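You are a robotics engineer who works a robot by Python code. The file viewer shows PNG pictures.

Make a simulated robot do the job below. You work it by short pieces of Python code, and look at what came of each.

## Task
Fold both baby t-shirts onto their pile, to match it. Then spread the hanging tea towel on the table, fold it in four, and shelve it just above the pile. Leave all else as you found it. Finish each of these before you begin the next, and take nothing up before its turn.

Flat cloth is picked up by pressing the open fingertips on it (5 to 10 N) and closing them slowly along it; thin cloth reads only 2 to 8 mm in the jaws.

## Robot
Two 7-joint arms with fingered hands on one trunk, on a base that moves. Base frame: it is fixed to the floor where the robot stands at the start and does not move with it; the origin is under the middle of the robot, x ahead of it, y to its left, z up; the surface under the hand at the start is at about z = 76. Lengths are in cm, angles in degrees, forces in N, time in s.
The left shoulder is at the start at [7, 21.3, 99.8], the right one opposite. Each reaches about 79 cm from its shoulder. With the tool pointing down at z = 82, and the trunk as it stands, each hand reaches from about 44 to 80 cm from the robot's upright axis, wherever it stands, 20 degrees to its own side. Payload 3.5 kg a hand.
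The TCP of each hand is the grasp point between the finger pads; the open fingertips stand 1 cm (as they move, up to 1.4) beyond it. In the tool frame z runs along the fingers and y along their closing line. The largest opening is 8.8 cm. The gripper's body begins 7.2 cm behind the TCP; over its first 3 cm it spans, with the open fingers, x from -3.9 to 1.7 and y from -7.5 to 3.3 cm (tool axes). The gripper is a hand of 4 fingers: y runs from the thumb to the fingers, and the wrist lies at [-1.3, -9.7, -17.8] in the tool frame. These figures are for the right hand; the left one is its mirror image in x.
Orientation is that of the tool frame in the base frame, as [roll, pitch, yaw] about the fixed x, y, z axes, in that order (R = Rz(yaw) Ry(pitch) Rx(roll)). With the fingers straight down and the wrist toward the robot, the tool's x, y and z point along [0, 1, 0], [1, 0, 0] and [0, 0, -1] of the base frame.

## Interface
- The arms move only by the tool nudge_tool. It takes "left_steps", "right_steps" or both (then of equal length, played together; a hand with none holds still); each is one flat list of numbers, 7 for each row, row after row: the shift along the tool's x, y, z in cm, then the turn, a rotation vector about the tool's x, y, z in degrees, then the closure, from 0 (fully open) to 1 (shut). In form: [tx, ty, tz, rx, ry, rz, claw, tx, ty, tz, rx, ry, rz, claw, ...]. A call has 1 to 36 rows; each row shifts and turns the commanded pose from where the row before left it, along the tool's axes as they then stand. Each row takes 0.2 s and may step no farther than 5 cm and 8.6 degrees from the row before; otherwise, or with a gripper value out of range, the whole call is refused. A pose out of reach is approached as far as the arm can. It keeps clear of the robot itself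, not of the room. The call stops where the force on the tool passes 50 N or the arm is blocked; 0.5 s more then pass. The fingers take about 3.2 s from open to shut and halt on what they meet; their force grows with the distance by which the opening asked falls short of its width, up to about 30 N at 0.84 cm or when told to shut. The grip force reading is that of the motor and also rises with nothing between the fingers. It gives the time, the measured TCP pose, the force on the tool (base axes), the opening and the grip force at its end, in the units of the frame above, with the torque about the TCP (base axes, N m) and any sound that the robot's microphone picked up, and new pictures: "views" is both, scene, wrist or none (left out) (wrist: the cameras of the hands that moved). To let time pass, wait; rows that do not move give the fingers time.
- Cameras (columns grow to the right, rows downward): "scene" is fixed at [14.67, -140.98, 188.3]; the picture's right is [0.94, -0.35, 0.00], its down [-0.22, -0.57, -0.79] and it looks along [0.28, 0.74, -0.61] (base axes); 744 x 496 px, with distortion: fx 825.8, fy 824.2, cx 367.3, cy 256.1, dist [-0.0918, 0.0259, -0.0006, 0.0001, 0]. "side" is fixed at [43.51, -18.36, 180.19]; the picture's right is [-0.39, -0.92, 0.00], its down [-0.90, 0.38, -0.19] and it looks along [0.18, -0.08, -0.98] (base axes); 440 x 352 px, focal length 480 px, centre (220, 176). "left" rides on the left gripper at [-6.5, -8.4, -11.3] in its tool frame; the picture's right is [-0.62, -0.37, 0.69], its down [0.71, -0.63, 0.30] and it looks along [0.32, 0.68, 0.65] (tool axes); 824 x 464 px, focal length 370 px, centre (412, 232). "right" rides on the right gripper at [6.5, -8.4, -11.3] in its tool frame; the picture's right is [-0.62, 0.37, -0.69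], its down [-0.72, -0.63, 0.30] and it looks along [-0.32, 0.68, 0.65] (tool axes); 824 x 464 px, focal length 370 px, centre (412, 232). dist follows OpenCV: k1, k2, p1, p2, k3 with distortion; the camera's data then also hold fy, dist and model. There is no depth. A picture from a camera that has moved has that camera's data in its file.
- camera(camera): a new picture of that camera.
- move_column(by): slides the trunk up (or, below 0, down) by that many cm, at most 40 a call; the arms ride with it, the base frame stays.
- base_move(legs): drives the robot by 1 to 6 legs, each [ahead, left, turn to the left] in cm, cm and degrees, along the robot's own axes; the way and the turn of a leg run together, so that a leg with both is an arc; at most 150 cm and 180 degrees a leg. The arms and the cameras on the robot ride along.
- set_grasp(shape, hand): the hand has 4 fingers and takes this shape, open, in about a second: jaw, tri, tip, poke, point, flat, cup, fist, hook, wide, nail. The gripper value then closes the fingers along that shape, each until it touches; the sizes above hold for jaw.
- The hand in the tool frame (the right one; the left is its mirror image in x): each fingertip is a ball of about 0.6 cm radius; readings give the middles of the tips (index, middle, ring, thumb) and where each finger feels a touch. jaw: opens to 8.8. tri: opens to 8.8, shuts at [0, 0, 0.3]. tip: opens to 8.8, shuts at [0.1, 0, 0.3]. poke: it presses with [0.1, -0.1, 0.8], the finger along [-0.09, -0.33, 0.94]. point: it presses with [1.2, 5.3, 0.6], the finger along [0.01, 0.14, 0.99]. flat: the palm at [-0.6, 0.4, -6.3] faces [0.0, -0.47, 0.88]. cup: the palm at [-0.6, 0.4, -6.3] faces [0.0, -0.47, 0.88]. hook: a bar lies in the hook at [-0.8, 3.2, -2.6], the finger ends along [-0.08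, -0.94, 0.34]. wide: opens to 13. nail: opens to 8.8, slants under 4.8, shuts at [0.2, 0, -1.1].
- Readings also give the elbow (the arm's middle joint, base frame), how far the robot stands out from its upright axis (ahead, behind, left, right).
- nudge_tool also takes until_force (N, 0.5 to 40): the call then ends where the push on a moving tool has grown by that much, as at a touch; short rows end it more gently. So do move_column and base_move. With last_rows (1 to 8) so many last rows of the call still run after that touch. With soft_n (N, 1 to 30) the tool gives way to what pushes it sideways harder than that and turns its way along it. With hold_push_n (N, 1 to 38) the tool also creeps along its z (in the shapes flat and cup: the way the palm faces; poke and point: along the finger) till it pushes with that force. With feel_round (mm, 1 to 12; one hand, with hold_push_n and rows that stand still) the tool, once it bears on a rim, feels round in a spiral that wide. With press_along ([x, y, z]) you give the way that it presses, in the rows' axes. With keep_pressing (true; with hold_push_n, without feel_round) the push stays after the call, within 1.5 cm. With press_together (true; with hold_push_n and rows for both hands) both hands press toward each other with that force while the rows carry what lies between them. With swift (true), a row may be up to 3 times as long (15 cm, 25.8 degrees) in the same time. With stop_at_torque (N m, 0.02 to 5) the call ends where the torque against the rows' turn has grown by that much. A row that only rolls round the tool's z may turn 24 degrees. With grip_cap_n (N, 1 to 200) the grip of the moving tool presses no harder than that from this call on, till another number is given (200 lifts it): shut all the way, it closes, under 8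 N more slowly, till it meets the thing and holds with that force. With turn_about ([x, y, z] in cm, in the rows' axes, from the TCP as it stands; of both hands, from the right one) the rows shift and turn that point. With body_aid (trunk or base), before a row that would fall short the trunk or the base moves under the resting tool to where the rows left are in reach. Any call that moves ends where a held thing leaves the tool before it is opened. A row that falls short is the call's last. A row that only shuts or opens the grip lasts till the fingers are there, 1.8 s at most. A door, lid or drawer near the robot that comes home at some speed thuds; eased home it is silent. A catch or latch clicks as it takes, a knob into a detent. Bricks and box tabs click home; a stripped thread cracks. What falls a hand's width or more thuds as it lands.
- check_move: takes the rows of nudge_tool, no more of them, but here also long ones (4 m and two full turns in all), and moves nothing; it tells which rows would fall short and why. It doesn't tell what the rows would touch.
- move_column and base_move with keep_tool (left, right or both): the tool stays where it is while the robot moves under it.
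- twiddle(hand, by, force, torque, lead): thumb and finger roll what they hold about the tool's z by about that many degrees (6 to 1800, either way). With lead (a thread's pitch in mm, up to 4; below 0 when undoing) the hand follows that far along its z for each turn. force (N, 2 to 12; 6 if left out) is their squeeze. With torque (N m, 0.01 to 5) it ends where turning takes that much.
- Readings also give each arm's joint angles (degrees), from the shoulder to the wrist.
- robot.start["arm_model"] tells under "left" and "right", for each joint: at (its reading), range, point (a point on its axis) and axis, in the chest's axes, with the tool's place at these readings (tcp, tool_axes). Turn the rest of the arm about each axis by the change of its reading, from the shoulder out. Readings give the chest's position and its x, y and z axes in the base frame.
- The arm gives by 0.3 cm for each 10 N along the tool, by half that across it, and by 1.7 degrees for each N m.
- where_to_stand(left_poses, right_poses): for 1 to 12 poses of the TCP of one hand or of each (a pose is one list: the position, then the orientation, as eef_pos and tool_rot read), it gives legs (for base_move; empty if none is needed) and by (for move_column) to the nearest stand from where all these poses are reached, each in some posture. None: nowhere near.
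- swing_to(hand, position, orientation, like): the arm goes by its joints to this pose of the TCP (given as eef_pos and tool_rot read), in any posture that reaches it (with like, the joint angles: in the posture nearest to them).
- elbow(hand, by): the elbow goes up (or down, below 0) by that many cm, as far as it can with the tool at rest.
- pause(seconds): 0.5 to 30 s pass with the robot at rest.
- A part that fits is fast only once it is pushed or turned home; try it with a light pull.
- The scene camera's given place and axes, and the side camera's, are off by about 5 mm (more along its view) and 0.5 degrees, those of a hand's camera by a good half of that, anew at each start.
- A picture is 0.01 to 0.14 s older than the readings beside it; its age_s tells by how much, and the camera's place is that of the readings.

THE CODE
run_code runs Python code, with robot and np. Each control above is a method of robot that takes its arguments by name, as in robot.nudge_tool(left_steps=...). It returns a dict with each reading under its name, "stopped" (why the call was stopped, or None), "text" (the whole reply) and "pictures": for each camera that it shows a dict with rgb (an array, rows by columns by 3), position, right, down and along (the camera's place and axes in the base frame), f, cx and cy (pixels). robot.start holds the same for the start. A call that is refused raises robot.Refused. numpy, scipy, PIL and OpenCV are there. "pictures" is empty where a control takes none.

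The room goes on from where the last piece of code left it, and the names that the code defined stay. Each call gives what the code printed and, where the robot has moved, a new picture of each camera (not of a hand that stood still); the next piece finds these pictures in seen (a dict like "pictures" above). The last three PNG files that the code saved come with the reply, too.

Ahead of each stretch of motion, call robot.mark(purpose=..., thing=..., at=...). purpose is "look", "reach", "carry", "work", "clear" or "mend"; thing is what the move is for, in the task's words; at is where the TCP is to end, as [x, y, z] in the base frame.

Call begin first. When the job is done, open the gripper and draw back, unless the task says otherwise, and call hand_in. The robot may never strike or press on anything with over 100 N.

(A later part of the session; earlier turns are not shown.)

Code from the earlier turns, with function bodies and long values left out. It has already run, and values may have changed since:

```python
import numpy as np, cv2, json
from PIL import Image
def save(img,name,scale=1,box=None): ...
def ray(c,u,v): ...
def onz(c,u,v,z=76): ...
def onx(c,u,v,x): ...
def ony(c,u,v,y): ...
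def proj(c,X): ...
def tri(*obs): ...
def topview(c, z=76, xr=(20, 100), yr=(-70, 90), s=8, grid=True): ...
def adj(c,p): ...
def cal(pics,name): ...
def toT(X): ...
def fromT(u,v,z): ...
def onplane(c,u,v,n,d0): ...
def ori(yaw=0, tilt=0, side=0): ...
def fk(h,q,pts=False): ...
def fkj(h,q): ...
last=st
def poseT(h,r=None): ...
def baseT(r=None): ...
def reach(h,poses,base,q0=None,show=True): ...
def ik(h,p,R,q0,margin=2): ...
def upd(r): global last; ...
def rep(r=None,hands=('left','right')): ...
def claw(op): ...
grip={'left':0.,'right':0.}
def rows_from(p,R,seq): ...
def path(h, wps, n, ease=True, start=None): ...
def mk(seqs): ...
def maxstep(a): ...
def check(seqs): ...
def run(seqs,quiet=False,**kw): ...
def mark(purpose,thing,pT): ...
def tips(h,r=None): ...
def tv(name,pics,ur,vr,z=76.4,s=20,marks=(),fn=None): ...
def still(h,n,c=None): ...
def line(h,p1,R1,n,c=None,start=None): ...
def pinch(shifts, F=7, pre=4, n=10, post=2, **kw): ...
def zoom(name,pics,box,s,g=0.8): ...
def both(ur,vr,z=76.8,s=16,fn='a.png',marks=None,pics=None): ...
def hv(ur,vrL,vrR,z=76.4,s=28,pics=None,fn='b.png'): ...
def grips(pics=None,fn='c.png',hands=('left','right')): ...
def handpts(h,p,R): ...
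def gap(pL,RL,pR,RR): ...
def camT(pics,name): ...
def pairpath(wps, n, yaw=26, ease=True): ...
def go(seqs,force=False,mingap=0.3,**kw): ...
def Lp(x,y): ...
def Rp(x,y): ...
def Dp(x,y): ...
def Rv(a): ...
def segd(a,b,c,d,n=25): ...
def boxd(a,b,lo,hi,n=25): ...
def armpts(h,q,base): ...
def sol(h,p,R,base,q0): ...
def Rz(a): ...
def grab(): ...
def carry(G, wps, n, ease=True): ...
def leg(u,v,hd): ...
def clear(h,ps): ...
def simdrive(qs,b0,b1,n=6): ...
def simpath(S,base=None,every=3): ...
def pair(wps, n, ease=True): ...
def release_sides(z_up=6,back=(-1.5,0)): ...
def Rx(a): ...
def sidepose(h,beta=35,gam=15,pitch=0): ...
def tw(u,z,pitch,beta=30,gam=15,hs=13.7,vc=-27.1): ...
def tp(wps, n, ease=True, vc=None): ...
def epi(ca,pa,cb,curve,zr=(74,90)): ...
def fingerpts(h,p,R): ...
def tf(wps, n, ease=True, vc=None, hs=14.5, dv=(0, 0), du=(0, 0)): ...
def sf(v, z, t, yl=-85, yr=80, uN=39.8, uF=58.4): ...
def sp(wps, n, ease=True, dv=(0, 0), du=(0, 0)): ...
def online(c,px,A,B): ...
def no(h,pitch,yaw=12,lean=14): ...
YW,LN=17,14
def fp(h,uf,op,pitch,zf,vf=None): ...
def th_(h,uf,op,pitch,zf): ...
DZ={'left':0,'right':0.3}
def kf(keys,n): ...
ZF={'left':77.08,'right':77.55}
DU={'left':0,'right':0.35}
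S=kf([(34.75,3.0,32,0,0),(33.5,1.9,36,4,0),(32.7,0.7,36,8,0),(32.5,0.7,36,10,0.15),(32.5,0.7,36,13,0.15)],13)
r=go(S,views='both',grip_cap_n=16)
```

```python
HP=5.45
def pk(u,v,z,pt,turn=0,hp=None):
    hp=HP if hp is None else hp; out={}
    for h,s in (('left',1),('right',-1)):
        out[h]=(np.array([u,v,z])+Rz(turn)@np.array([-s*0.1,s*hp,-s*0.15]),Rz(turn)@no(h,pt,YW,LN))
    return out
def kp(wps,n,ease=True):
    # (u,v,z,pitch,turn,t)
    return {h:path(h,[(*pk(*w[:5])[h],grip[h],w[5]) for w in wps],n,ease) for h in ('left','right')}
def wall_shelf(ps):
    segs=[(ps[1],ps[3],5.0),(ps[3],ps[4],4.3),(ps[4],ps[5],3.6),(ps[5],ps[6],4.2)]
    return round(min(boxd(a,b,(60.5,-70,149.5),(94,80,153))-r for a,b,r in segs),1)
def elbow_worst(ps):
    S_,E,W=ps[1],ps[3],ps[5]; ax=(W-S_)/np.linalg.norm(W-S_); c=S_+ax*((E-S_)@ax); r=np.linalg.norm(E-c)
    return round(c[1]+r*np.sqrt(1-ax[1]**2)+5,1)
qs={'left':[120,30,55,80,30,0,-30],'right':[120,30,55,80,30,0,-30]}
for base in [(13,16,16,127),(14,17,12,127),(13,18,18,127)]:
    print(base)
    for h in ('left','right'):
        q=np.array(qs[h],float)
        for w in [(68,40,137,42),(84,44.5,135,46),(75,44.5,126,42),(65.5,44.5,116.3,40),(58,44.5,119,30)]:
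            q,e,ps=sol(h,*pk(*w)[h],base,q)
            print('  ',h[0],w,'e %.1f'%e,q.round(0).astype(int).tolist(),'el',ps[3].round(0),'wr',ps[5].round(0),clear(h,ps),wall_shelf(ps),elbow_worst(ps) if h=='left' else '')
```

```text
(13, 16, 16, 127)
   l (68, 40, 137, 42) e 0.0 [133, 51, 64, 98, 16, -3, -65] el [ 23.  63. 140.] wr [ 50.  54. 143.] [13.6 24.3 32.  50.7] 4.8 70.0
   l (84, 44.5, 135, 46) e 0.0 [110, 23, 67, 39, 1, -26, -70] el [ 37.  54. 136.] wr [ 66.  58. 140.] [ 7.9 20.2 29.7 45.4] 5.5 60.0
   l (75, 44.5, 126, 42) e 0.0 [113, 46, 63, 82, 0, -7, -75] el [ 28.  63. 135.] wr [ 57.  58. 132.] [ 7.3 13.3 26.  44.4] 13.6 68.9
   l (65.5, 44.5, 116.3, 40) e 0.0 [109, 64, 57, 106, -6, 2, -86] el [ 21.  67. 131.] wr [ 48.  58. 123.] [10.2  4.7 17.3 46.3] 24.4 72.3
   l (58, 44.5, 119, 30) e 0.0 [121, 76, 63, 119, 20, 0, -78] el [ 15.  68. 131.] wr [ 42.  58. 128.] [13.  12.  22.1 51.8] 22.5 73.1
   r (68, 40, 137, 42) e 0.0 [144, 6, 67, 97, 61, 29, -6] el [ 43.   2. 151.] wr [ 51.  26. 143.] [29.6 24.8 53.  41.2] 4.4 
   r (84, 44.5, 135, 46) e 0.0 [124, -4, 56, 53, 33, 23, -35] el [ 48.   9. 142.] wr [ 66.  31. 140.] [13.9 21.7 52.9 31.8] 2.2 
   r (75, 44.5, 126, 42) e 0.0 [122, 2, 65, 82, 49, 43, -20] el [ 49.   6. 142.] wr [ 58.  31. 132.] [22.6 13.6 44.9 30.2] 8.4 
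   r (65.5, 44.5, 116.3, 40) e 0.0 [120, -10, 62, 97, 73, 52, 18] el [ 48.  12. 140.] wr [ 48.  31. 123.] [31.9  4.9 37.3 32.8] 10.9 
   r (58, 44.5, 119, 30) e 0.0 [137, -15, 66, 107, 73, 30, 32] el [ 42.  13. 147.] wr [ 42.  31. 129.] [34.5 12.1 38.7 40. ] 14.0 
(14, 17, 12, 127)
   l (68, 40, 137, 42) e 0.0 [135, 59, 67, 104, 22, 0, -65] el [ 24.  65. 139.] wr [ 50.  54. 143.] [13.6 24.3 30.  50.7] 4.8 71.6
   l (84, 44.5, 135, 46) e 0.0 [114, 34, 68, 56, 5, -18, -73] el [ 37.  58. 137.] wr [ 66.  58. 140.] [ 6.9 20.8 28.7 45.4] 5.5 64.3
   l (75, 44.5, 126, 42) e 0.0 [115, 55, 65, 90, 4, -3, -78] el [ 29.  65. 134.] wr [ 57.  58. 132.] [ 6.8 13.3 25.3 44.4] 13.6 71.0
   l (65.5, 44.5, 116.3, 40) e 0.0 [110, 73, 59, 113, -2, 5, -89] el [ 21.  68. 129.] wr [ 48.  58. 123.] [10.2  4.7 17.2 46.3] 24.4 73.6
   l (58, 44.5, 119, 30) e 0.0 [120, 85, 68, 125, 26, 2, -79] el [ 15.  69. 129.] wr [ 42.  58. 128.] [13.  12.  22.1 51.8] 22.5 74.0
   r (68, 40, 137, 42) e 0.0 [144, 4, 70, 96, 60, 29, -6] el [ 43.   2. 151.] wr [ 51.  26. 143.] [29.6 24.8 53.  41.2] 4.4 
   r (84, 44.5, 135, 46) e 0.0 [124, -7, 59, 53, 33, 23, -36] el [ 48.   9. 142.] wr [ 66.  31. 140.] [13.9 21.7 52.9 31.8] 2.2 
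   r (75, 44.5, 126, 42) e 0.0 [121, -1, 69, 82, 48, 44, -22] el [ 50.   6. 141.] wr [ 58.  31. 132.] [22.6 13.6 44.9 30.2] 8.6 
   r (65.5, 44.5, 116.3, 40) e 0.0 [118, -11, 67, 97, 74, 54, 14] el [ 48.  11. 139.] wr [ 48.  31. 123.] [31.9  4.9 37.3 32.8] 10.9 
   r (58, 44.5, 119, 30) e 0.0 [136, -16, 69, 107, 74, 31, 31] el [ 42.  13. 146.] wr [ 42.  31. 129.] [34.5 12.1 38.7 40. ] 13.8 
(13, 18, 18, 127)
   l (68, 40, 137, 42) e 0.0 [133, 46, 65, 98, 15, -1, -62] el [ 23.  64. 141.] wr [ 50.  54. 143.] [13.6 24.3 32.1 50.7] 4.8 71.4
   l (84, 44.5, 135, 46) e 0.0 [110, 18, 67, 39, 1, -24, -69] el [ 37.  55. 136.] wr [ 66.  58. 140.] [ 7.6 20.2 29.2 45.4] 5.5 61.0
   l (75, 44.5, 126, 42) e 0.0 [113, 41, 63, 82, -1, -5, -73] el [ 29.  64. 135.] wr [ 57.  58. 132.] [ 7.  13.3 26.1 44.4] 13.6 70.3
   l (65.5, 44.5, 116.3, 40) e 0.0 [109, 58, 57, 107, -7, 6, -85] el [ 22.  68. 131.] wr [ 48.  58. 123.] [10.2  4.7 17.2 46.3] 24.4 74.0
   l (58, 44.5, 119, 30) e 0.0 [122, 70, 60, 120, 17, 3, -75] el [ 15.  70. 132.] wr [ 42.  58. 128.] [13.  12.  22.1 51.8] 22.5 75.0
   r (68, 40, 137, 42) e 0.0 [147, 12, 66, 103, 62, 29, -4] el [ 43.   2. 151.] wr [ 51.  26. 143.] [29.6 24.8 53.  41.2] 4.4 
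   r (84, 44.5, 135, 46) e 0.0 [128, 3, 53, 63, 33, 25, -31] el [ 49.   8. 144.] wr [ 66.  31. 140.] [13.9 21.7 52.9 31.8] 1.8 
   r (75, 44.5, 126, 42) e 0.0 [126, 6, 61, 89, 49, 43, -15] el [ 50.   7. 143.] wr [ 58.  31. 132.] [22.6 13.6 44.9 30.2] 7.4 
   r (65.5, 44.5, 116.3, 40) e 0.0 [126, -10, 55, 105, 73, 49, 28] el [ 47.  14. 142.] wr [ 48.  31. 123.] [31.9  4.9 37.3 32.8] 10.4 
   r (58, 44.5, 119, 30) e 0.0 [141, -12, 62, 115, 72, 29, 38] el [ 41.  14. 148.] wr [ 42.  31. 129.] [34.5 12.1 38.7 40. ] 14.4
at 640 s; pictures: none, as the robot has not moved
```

```python
for base in [(14,17,12,117)]:
    for h in ('left','right'):
        q=np.array(qs[h],float)
        for w in [(63,28,136.5,45),(84,44.5,135,50),(75,44.5,126,44),(65.5,44.5,116.3,40),(58,44.5,119,30)]:
            q,e,ps=sol(h,*pk(*w)[h],base,q)
            print('  ',h[0],w,'e %.1f'%e,q.round(0).astype(int).tolist(),'el',ps[3].round(0),'wr',ps[5].round(0),clear(h,ps),wall_shelf(ps))
S=kp([(32.2,-18.95,81,33,0,0.1),(37,-18.95,92,26,0,0.3),(42,-18.9,108,28,0,0.56),(42,-18.8,124,37,0,0.8),(41,-18.7,136.5,45,0,1)],26)
check(S); simpath(S)
mark('carry','tea towel',(65.5,44.5,116.3))
r=go(S,views='both')
print(r['left_elbow'],r['right_elbow'])
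```

```text
l (63, 28, 136.5, 45) e 0.0 [144, 46, 82, 110, 40, 8, -46] el [ 25.  61. 135.] wr [ 45.  42. 142.] [25.2 23.8 26.  47.3] 9.2
   l (84, 44.5, 135, 50) e 0.0 [120, 27, 71, 40, 10, -27, -73] el [ 38.  55. 130.] wr [ 66.  58. 138.] [ 8.  17.  23.6 44.9] 6.8
   l (75, 44.5, 126, 44) e 0.0 [124, 52, 69, 84, 14, -8, -74] el [ 29.  64. 128.] wr [ 57.  58. 131.] [ 7.5 12.9 19.2 44.3] 14.2
   l (65.5, 44.5, 116.3, 40) e 0.0 [122, 72, 68, 112, 16, 1, -78] el [ 21.  68. 122.] wr [ 48.  58. 123.] [10.2  4.7 15.4 46.3] 24.4
   l (58, 44.5, 119, 30) e 0.0 [131, 79, 78, 120, 41, -6, -68] el [ 17.  69. 122.] wr [ 42.  58. 128.] [13.  12.  19.  51.8] 22.5
   r (63, 28, 136.5, 45) e 0.0 [158, 27, 78, 112, 67, 19, -13] el [ 38. -11. 142.] wr [ 45.  14. 142.] [37.2 27.8 60.6 43.2] 8.8
   r (84, 44.5, 135, 50) e 0.0 [127, -12, 63, 34, 35, 12, -46] el [ 46.  11. 133.] wr [ 66.  31. 139.] [14.2 20.8 52.  31.1] 5.1
   r (75, 44.5, 126, 44) e 0.0 [129, -1, 74, 75, 51, 34, -27] el [ 47.   6. 135.] wr [ 57.  31. 132.] [22.7 13.2 44.6 30.1] 11.1
   r (65.5, 44.5, 116.3, 40) e 0.0 [133, -7, 70, 97, 69, 39, 8] el [ 45.   9. 136.] wr [ 48.  31. 123.] [31.9  4.9 37.3 32.8] 15.5
   r (58, 44.5, 119, 30) e 0.0 [147, -9, 75, 103, 70, 18, 19] el [ 39.   8. 141.] wr [ 42.  31. 129.] [34.5 12.1 38.7 40.1] 17.9
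{'left_steps': (np.float64(3.15), np.float64(1.76)), 'right_steps': (np.float64(3.15), np.float64(1.76))}
every row is in reach
left fingertips at the last pose, as now bent (base frame): [[40.0, -17.6, 136.9], [40.5, -16.4, 136.9], [40.8, -14.8, 136.9], [39.1, -16.8, 136.1]]
right fingertips at the last pose, as now bent (base frame): [[39.5, -27.2, 137.0], [39.7, -28.5, 137.1], [39.7, -30.0, 137.0], [38.5, -27.9, 136.4]]
left min clear [56.4 34.4 44.  51. ] err 0.0 [140, 38, 92, 108, 58, 21, -37]
right min clear [80.  63.  95.5 50.8] err 0.0 [140, 38, 92, 108, 58, 20, -38]
gap (np.float64(4.2), 0, 0)
t 646.0 stopped None base [-1.120e+01 -1.870e+01  1.000e-01  1.169e+02]
  left [ 40.64 -13.22 136.4 ] z [ 0.69 -0.25 -0.68] y [ 0.62 -0.28  0.73] F [-0.7, -6.1, -0.2] open 0.94 grip 15.7 q [130, 37, 108, 109, 69, 25, -39]
  right [ 40.97 -24.01 136.76] z [ 0.68  0.25 -0.69] y [0.63 0.28 0.73] F [0.4, 6.5, -1.5] open 0.54 grip 16.1 q [133, 38, 104, 108, 67, 22, -39]
[16.42, 17.02, 133.8] [8.89, -56.79, 134.4]
at 646 s; pictures: scene, right, left, side
```

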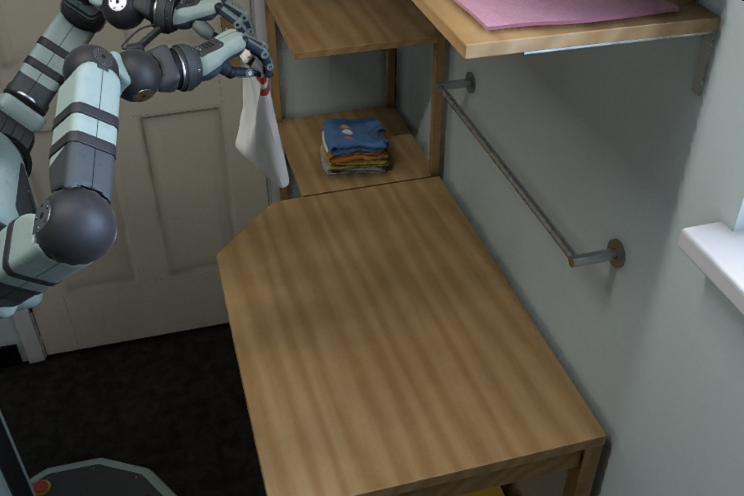

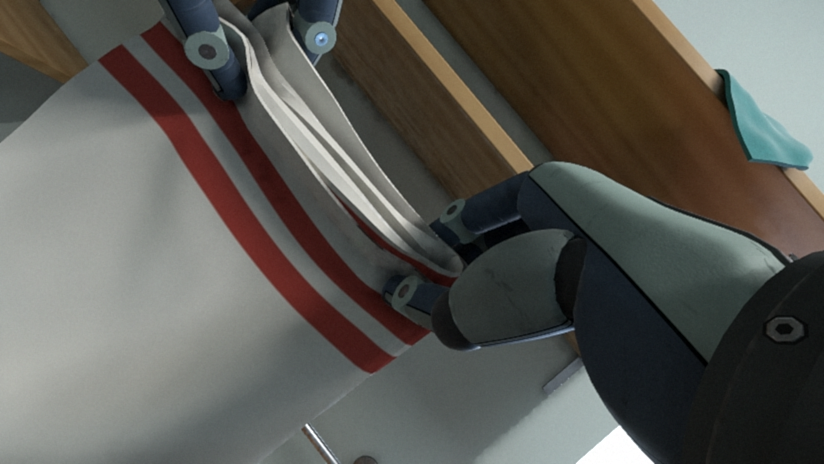

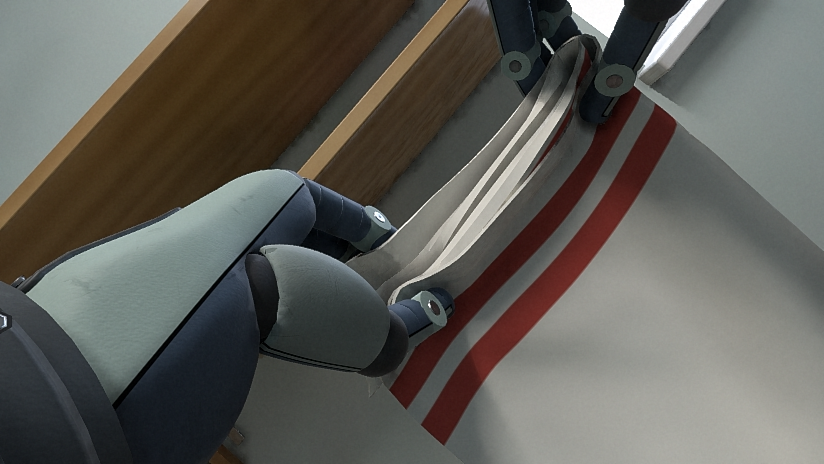

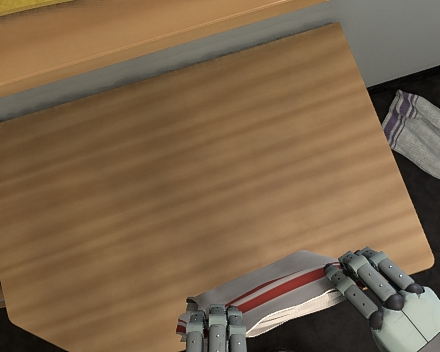

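```python
Ph=last['pictures']; cr=camT(Ph,'right'); cl=camT(Ph,'left')
HP=5.1
S=kp([(41,-18.7,136.5,45,0,1)],3)
r=go(S)
ims=[]
for c in (cl,cr):
    im=c['rgb'].copy()
    for (u,z,col) in [(60.5,150,(0,255,0)),(93.3,150,(255,0,0)),(60.5,152,(0,255,255))]:
        X=np.array([(u,v,z) for v in np.arange(-60,80,5)]); w=(X-c['position'])@c['along']
        for p,ww,x in zip(proj(c,X),w,X):
            if ww>3 and abs(p).max()<2000:
                cv2.circle(im,(int(p[0]),int(p[1])),2,col,-1)
                if x[1]%20==0 and z==150: cv2.putText(im,str(int(x[1])),(int(p[0])+3,int(p[1])),0,0.4,col,1)
    ims.append(im)
Image.fromarray(np.vstack(ims)).resize((1236,1392)).save('a.png')
print(cl['position'],cr['position'])
```

```text
gap (np.float64(4.0), 0, 0)
t 648.2 stopped None base [-1.120e+01 -1.870e+01  1.000e-01  1.169e+02]
  left [ 41.01 -13.39 136.44] z [ 0.69 -0.24 -0.68] y [ 0.62 -0.28  0.73] F [-0.7, -2.1, 0.0] open 0.94 grip 16.3 q [129, 36, 109, 108, 70, 26, -39]
  right [ 41.14 -24.   136.69] z [ 0.69  0.24 -0.68] y [0.62 0.28 0.73] F [0.0, 3.0, -1.6] open 0.54 grip 16.3 q [133, 38, 104, 108, 67, 23, -39]
[ 25.21194538 -14.07964832 137.967756  ] [ 25.60841642 -23.16092499 137.58279   ]
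at 648 s; pictures: scene, left, side, a.png
```

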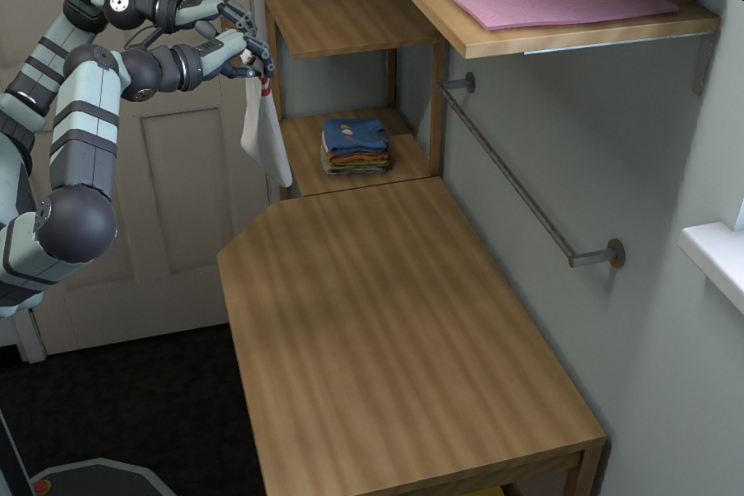

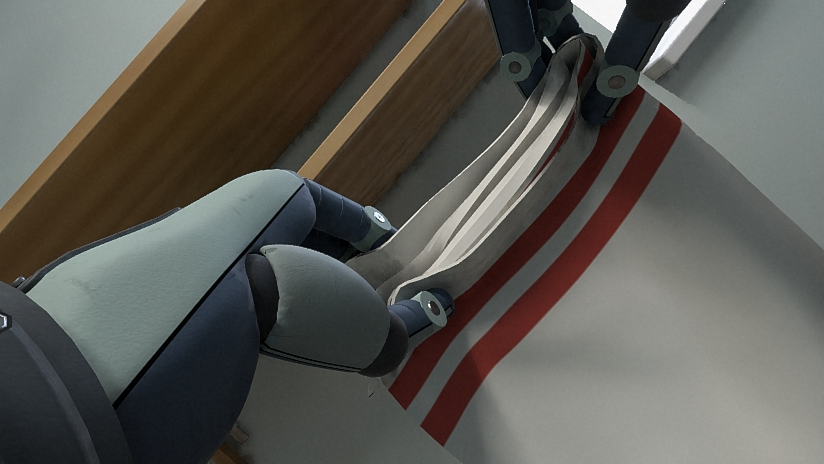

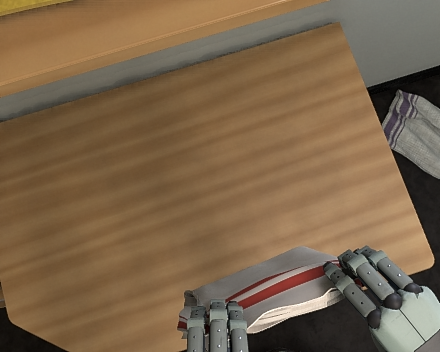

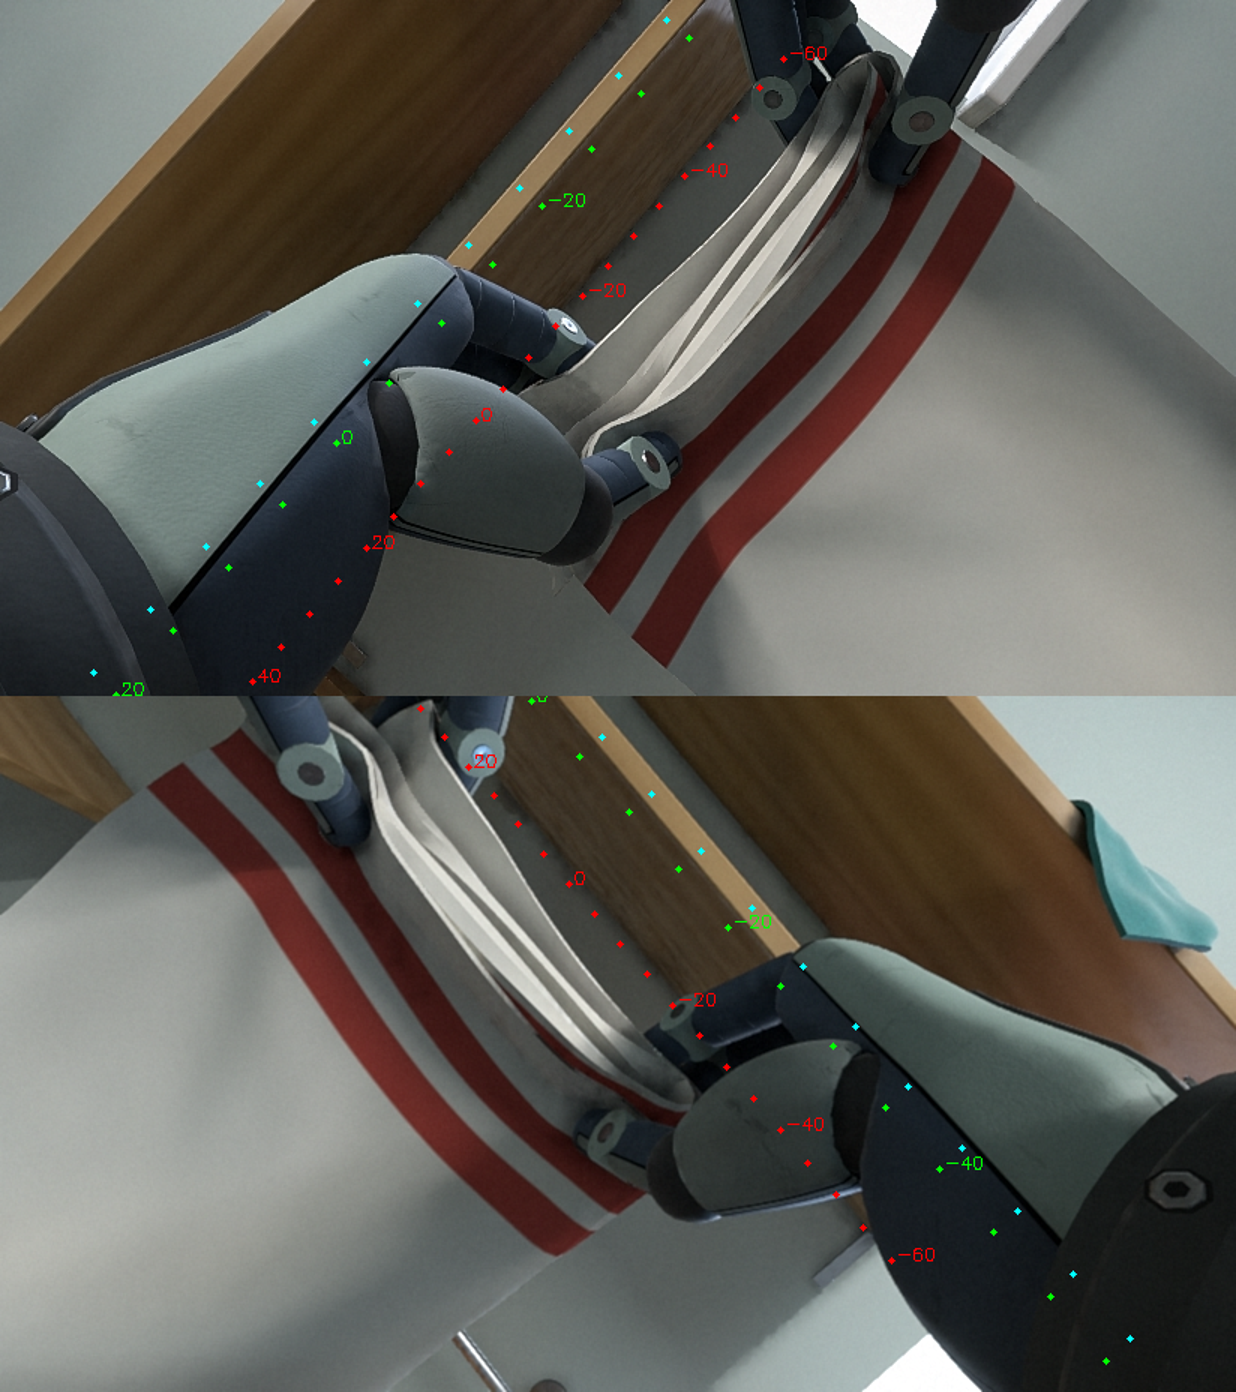

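```python
cs=camT(seen,'scene'); lo=ony(cs,288,187,-27.3); print(lo.round(1),ony(cs,243,148,-10).round(1))
qn={h:np.array(last[h+'_joint angles']) for h in ('left','right')}
simdrive(qn,baseT(),(14,17,12,116.9),4)
assert lo[2]>114.8
r=upd(robot.base_move(legs=[leg(13.5,17,12)])); rep(r)
```

```text
[ 44.  -27.3 116.8] [ 39.  -10.  115.2]
[-11. -19.   0. 117.] [[62.7, 45.4, 57.7, 62.1], [82.5, 69.6, 102.0, 62.2]]
[ -3.  -7.   4. 117.] [[48.9, 38.4, 45.6, 55.6], [65.9, 54.1, 88.4, 54.4]]
[  6.   5.   8. 117.] [[35.8, 28.3, 35.3, 49.5], [49.8, 40.0, 75.2, 47.2]]
[ 14.  17.  12. 117.] [[24.2, 24.3, 26.2, 46.7], [34.8, 28.9, 63.4, 40.7]]
t 651.7 stopped None base [ 13.5  17.3  12.3 116.9]
  left [ 63.27  33.05 136.23] z [ 0.72 -0.09 -0.68] y [ 0.67 -0.14  0.73] F [-0.4, -0.6, 0.3] open 0.94 grip 16.3 q [129, 36, 109, 108, 70, 26, -40]
  right [ 65.69  22.82 136.47] z [ 0.62  0.37 -0.69] y [0.55 0.41 0.73] F [-0.3, 1.2, -1.2] open 0.52 grip 16.2 q [133, 38, 104, 108, 67, 23, -39]
at 652 s; pictures: scene, right, left, side
```

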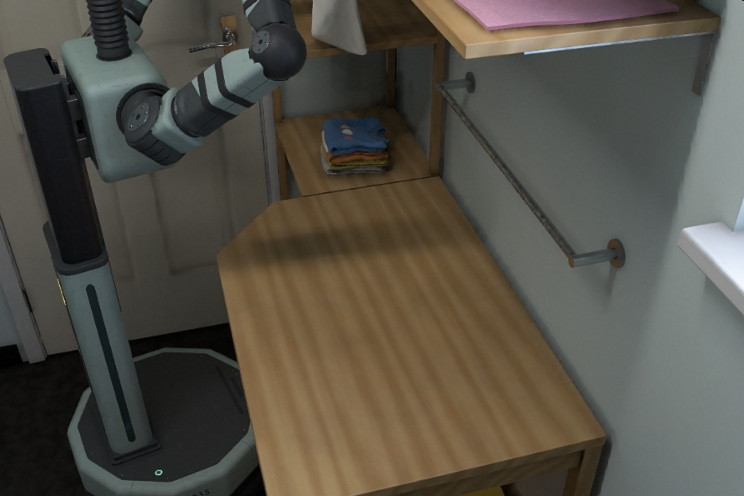

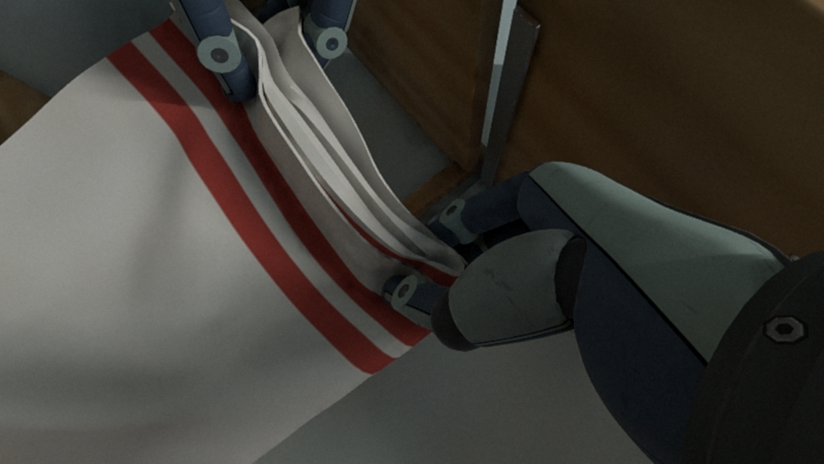

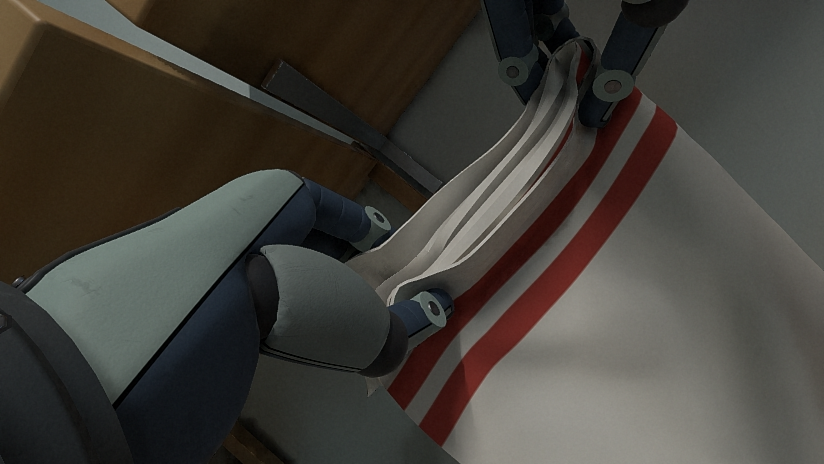

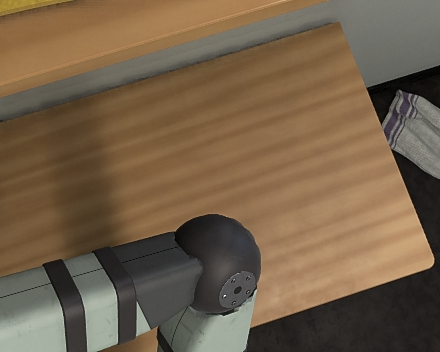

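```python
Ph=seen; cr=camT(Ph,'right'); cl=camT(Ph,'left'); print(cl['position'],cr['position'])
Image.fromarray(np.vstack([np.array(zoom('left',Ph,(0,0,480,250),2.8,0.55)),np.array(zoom('right',Ph,(280,0,760,250),2.8,0.55))])).save('a.png')
```

```text
[ 48.29683766  28.72883148 137.817776  ] [ 50.30499456  20.52296632 137.262465  ]
at 652 s; pictures: a.png
```

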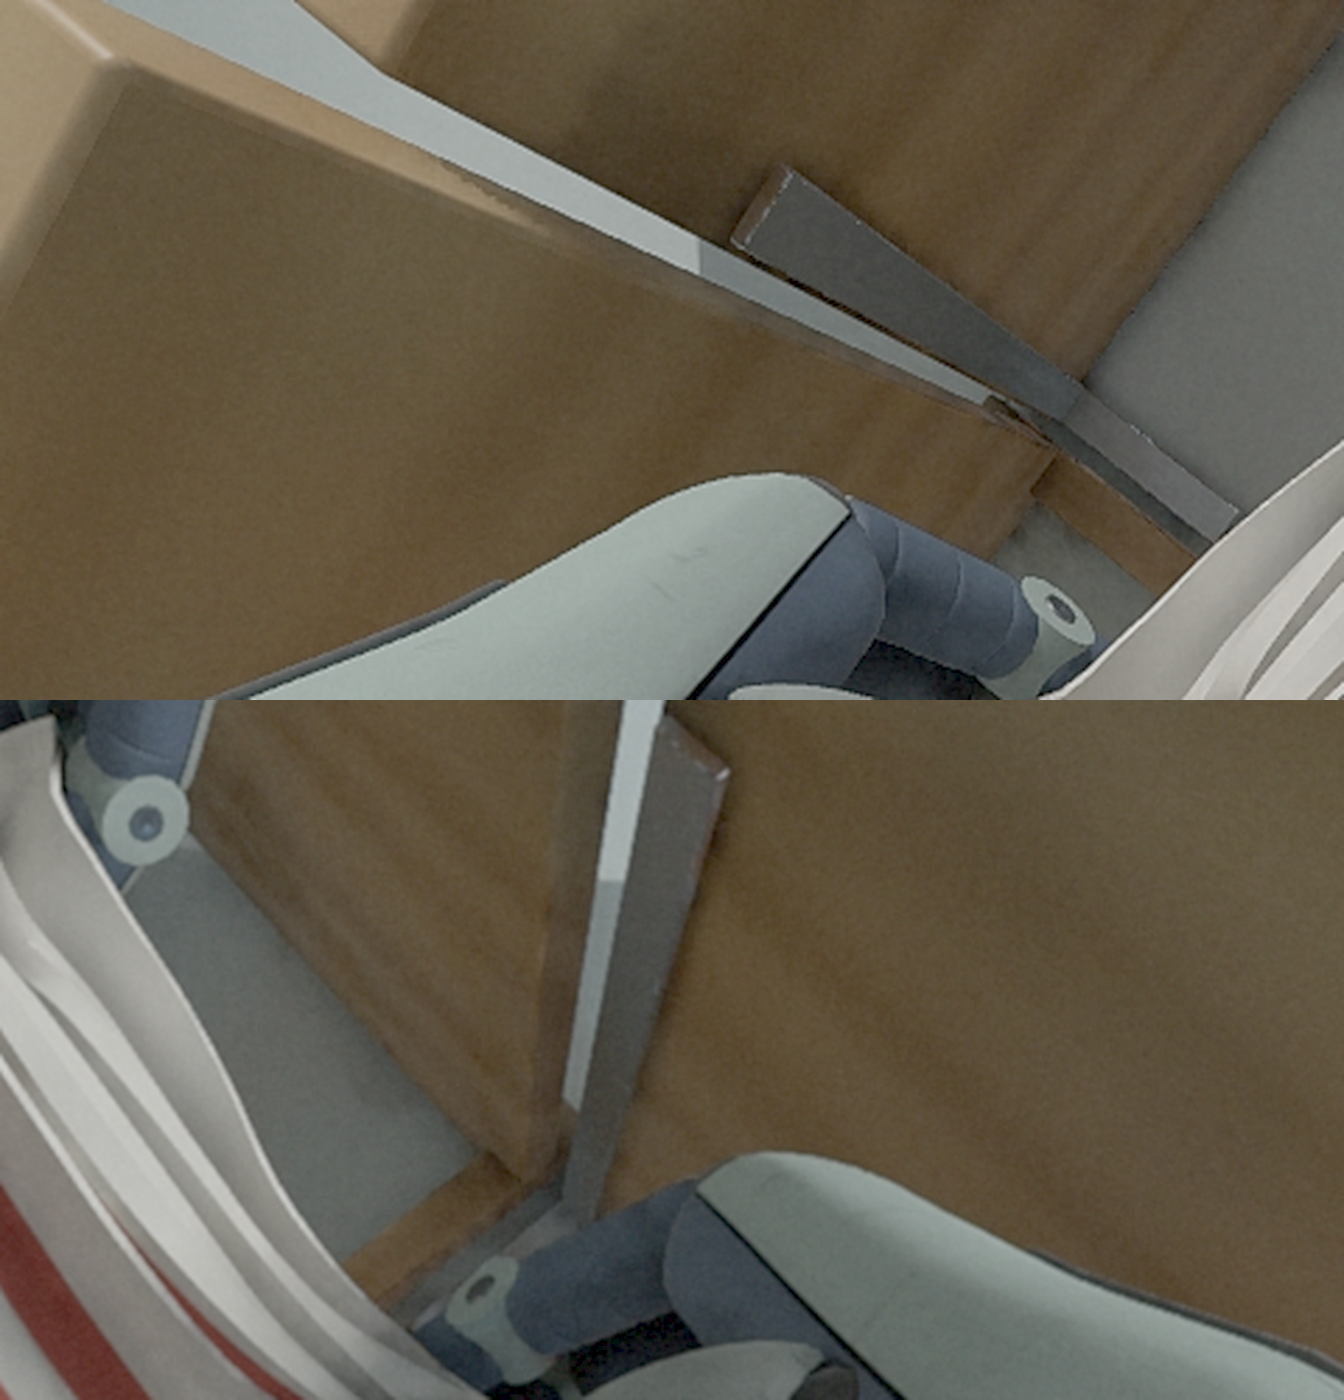

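```python
Lp=lambda x,y:(x/2.8,y/2.8); Rp=lambda x,y:(280+x/2.8,(y-700)/2.8)
print('bracket tip',tri((cl,*Lp(793,174)),(cr,*Rp(727,772))))
print('post/board',tri((cl,*Lp(1058,455)),(cr,*Rp(523,1178))))
print('front corner underside, u=56.3:',onx(cl,*Lp(122,80),56.3).round(1),' v=31.2:',ony(cl,*Lp(122,80),31.2).round(1))
for p in [(570,705),(555,900),(532,1100)]: print(ony(cr,*Rp(*p),31.2).round(1))
print('back edge',onx(cr,*Rp(300,950),92).round(1),onx(cl,*Lp(1010,530),92).round(1))
print('wall shelf corner',onx(cl,*Lp(385,75),60.5).round(1),onx(cl,*Lp(1200,220),93.3).round(1))
```

```text
bracket tip (array([ 67. ,  29.1, 150.1]), [0.2, 0.2])
post/board (array([ 86.9,  31.6, 148.1]), [0.22, 0.22])
front corner underside, u=56.3: [ 56.3  32.  148.6]  v=31.2: [ 54.4  31.2 146. ]
[ 65.4  31.2 148.2]
[ 70.7  31.2 148.3]
[ 79.9  31.2 148.1]
back edge [ 92.   48.5 149.6] [ 92.   35.8 148.9]
wall shelf corner [ 60.5  31.3 151. ] [ 93.3  20.6 150.8]
at 652 s; pictures: none, as the robot has not moved
```

```python
HP=5.08
def top_clear(ps):
    segs=[(ps[1],ps[3],5.0),(ps[3],ps[4],4.3),(ps[4],ps[5],3.6),(ps[5],ps[6],4.5)]
    return round(min(boxd(a,b,(56.3,28,148.1),(94,80,153))-r for a,b,r in segs),1)
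VT=44.6
S=kp([(72,38,136.3,48,6,0.5),(84,VT,135.9,51,0,1)],16)
check(S); qq=simpath(S)
for h in qq: print(top_clear(np.array(armpts(h,qq[h],baseT()))))
r=go(S,views='both')
print(toT(r['left_elbow']).round(0),toT(r['right_elbow']).round(0))
```

```text
{'left_steps': (np.float64(2.06), np.float64(1.06)), 'right_steps': (np.float64(1.92), np.float64(1.04))}
every row is in reach
left fingertips at the last pose, as now bent (base frame): [[88.6, 40.9, 136.5], [89.1, 42.1, 136.5], [89.3, 43.7, 136.4], [87.6, 41.6, 135.6]]
right fingertips at the last pose, as now bent (base frame): [[88.0, 32.4, 136.7], [88.0, 30.8, 136.6], [88.1, 29.4, 136.4], [87.1, 31.8, 136.0]]
left min clear [ 8.4 17.2 21.1 45.2] err 0.0 [117, 24, 82, 34, 18, -27, -83]
right min clear [14.2 20.9 52.  31.9] err 0.0 [120, -11, 87, 28, 34, 23, -72]
4.5
3.5
gap (np.float64(3.9), 0, 0)
t 657.0 stopped None base [ 13.5  17.3  12.3 116.9]
  left [ 83.77  49.57 135.8 ] z [ 0.75 -0.24 -0.61] y [ 0.55 -0.28  0.79] F [-0.5, 0.2, 0.1] open 0.94 grip 16.0 q [115, 25, 97, 35, 29, -22, -96]
  right [ 84.1   39.75 136.14] z [ 0.76  0.24 -0.61] y [0.55 0.28 0.79] F [-0.2, 0.7, -1.9] open 0.52 grip 16.0 q [122, -11, 83, 30, 35, 22, -66]
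[ 38.  54. 129.] [ 47.  11. 132.]
at 657 s; pictures: scene, right, left, side
```

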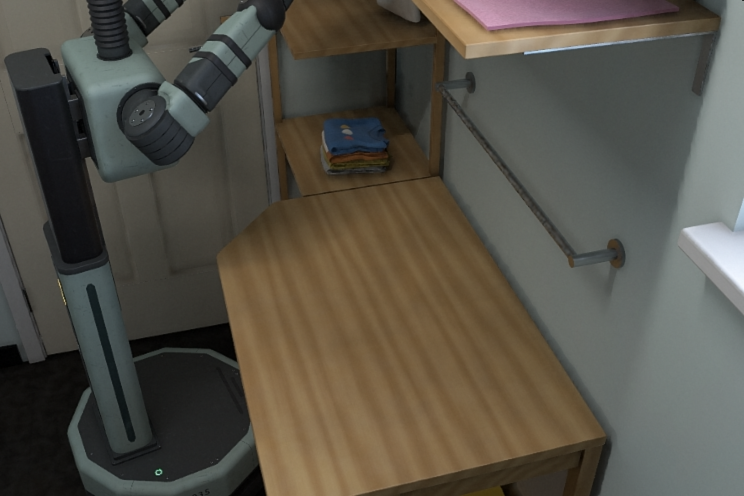

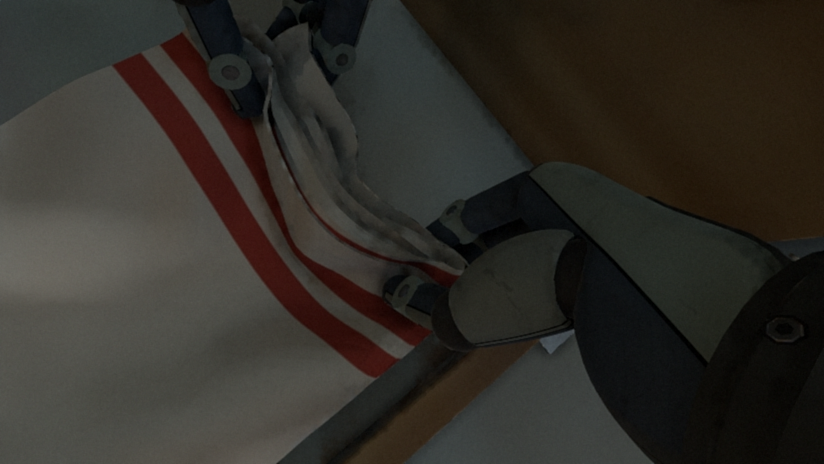

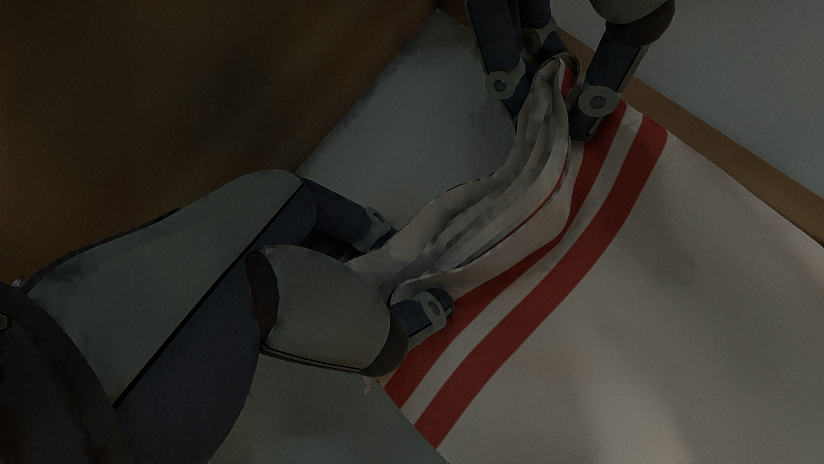

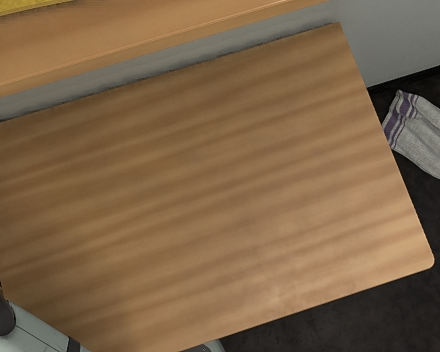

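```python
def avg(name,n=4):
    ps=[robot.camera(camera=name)['pictures'][name] for i in range(n)]
    d=dict(ps[0]); d['rgb']=np.mean([p['rgb'].astype(float) for p in ps],0).astype(np.uint8); return {name:d}
Pa=avg('scene'); cs=camT(Pa,'scene')
zoom('scene',Pa,(260,0,460,70),7,0.6).save('a.png')
print(ony(cs,417,22,36).round(1),ony(cs,417,22,38).round(1),onz(cs,417,22,115).round(1))
print(proj(cs,[(56.3,31.2,114),(87,31.2,114),(62,36,114),(85,36,114),(62,53,114),(85,53,114),(86,36,116)]).round(0))
```

```text
[ 86.2  36.  116.2] [ 86.9  38.  115.4] [ 87.2  38.9 115. ]
[[295.  53.]
 [427.  38.]
 [315.  42.]
 [412.  31.]
 [301.  15.]
 [391.   6.]
 [416.  23.]]
at 658 s; pictures: a.png
```

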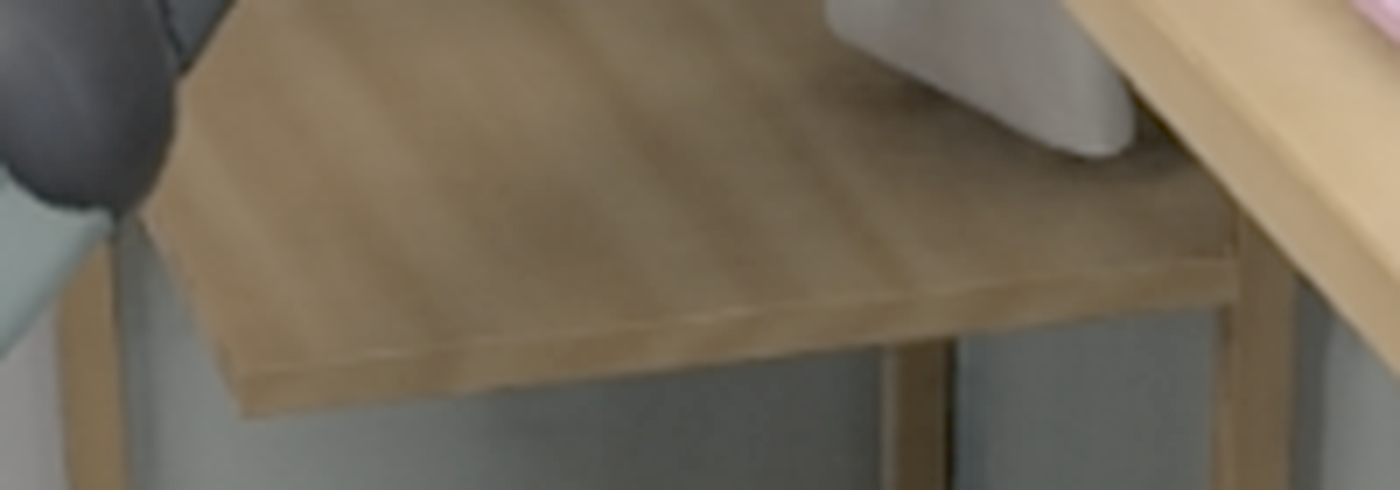

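```python
HP=5.22
S=kp([(83.6,VT,134.8,50,0,2),(79.8,VT,132.5,48,0,6),(73.5,VT,125.8,44,0,13)],13,ease=False)
qq=simpath(S)
r=go(S,views='both')
print(toT(r['left_elbow']).round(0),toT(r['right_elbow']).round(0))
Pa=avg('scene'); zoom('scene',Pa,(260,0,460,70),7,0.6).save('a.png')
```

```text
left min clear [ 6.8 12.7 16.5 44.7] err 0.0 [114, 54, 87, 87, 24, -5, -80]
right min clear [15.1 13.  43.7 31.1] err 0.0 [119, 3, 91, 76, 58, 45, -39]
gap (np.float64(4.0), 0, 0)
t 661.5 stopped None base [ 13.5  17.3  12.3 117. ]
  left [ 73.38  49.72 125.69] z [ 0.67 -0.24 -0.7 ] y [ 0.64 -0.29  0.71] F [-0.6, -0.8, 0.2] open 0.94 grip 15.7 q [102, 54, 108, 87, 35, -2, -87]
  right [ 73.43  39.06 125.96] z [ 0.67  0.24 -0.7 ] y [0.64 0.28 0.71] F [0.2, 1.8, -1.8] open 0.52 grip 16.0 q [120, 4, 92, 78, 60, 46, -37]
[ 30.  65. 122.] [ 50.   4. 132.]
at 662 s; pictures: scene, right, left, side, a.png
```

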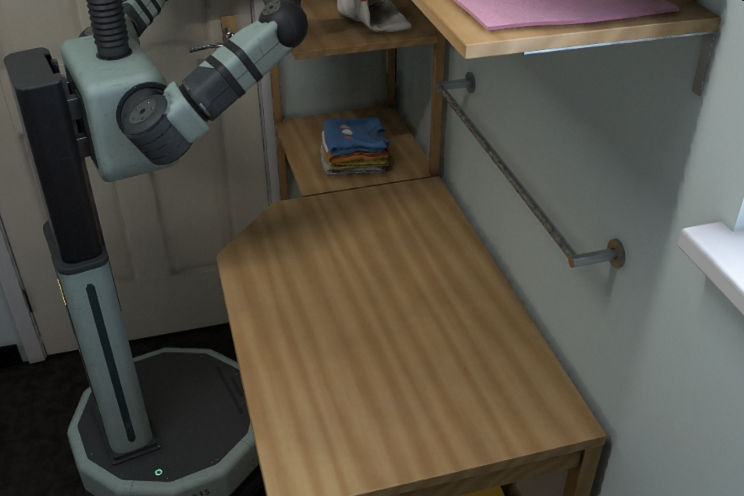

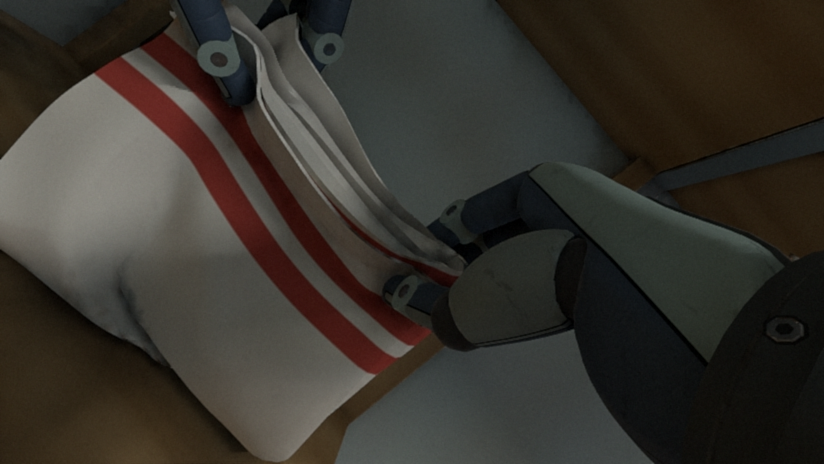

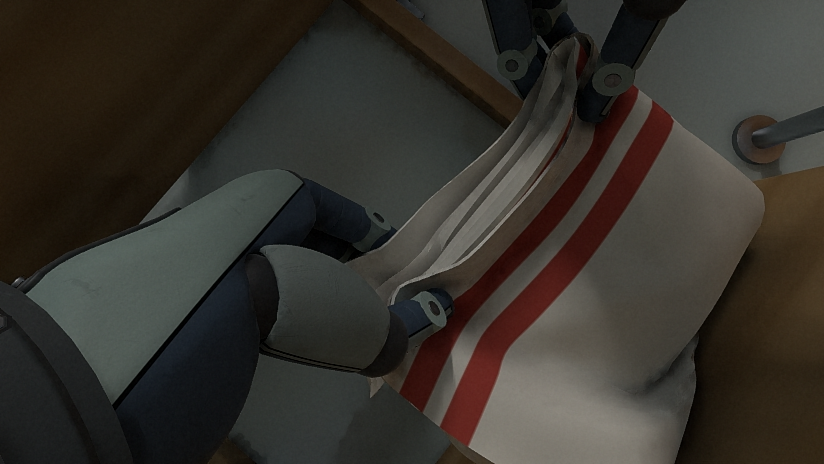

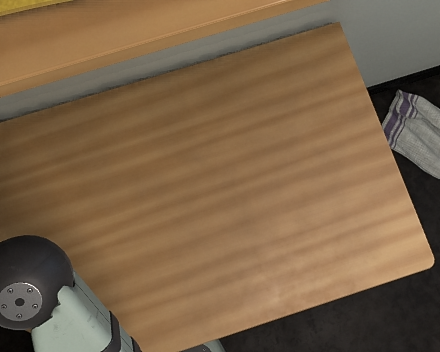

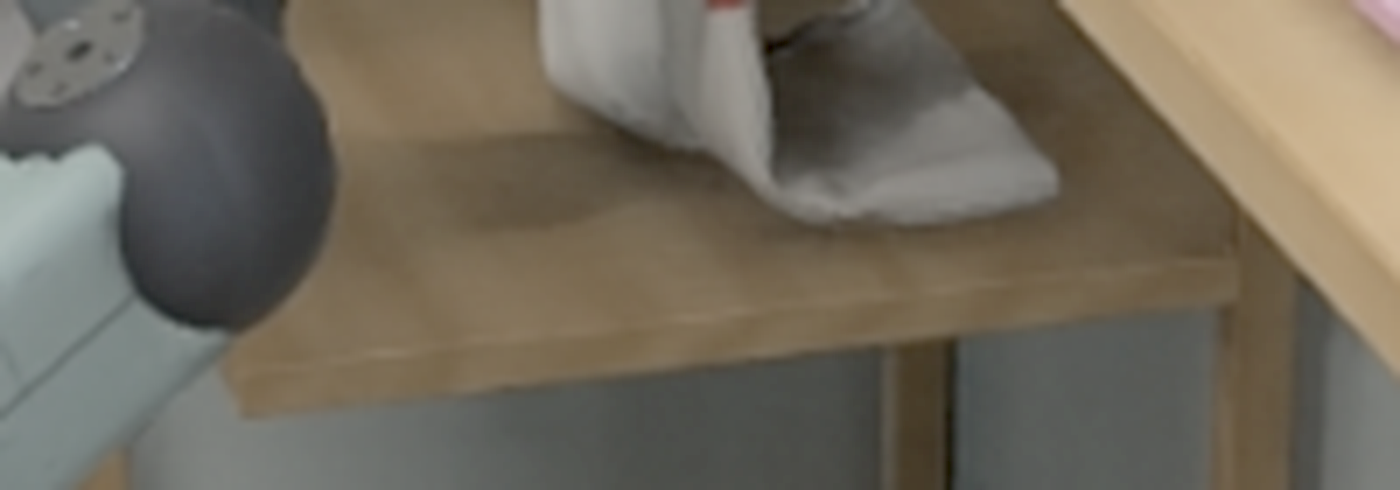

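```python
S=kp([(68.3,VT,121.2,42,0,0.5),(63.9,VT,116.5,41,0,1)],11)
qq=simpath(S)
r=go(S,views='both',until_force=6)
print(toT(r['left_elbow']).round(0),toT(r['right_elbow']).round(0))
Pa=avg('scene'); zoom('scene',Pa,(260,0,460,70),7,0.6).save('a.png')
```

```text
left min clear [ 8.6  5.4 13.8 45.3] err 0.0 [105, 75, 89, 115, 21, 3, -81]
right min clear [26.7  5.6 36.7 31.7] err 0.0 [136, -10, 68, 99, 70, 38, 14]
gap (np.float64(4.2), 0, 0)
t 667.5 stopped None base [ 13.5  17.3  12.3 116.9]
  left [ 63.86  49.91 116.32] z [ 0.64 -0.24 -0.73] y [ 0.67 -0.28  0.68] F [-0.1, -0.1, 0.8] open 0.94 grip 15.9 q [92, 75, 105, 116, 26, 4, -83]
  right [ 64.05  39.37 116.6 ] z [ 0.64  0.25 -0.73] y [0.67 0.28 0.68] F [0.2, 0.9, -1.5] open 0.52 grip 16.5 q [126, -6, 81, 98, 81, 47, 8]
[ 20.  69. 118.] [ 47.   9. 134.]
at 668 s; pictures: scene, right, left, side, a.png
```

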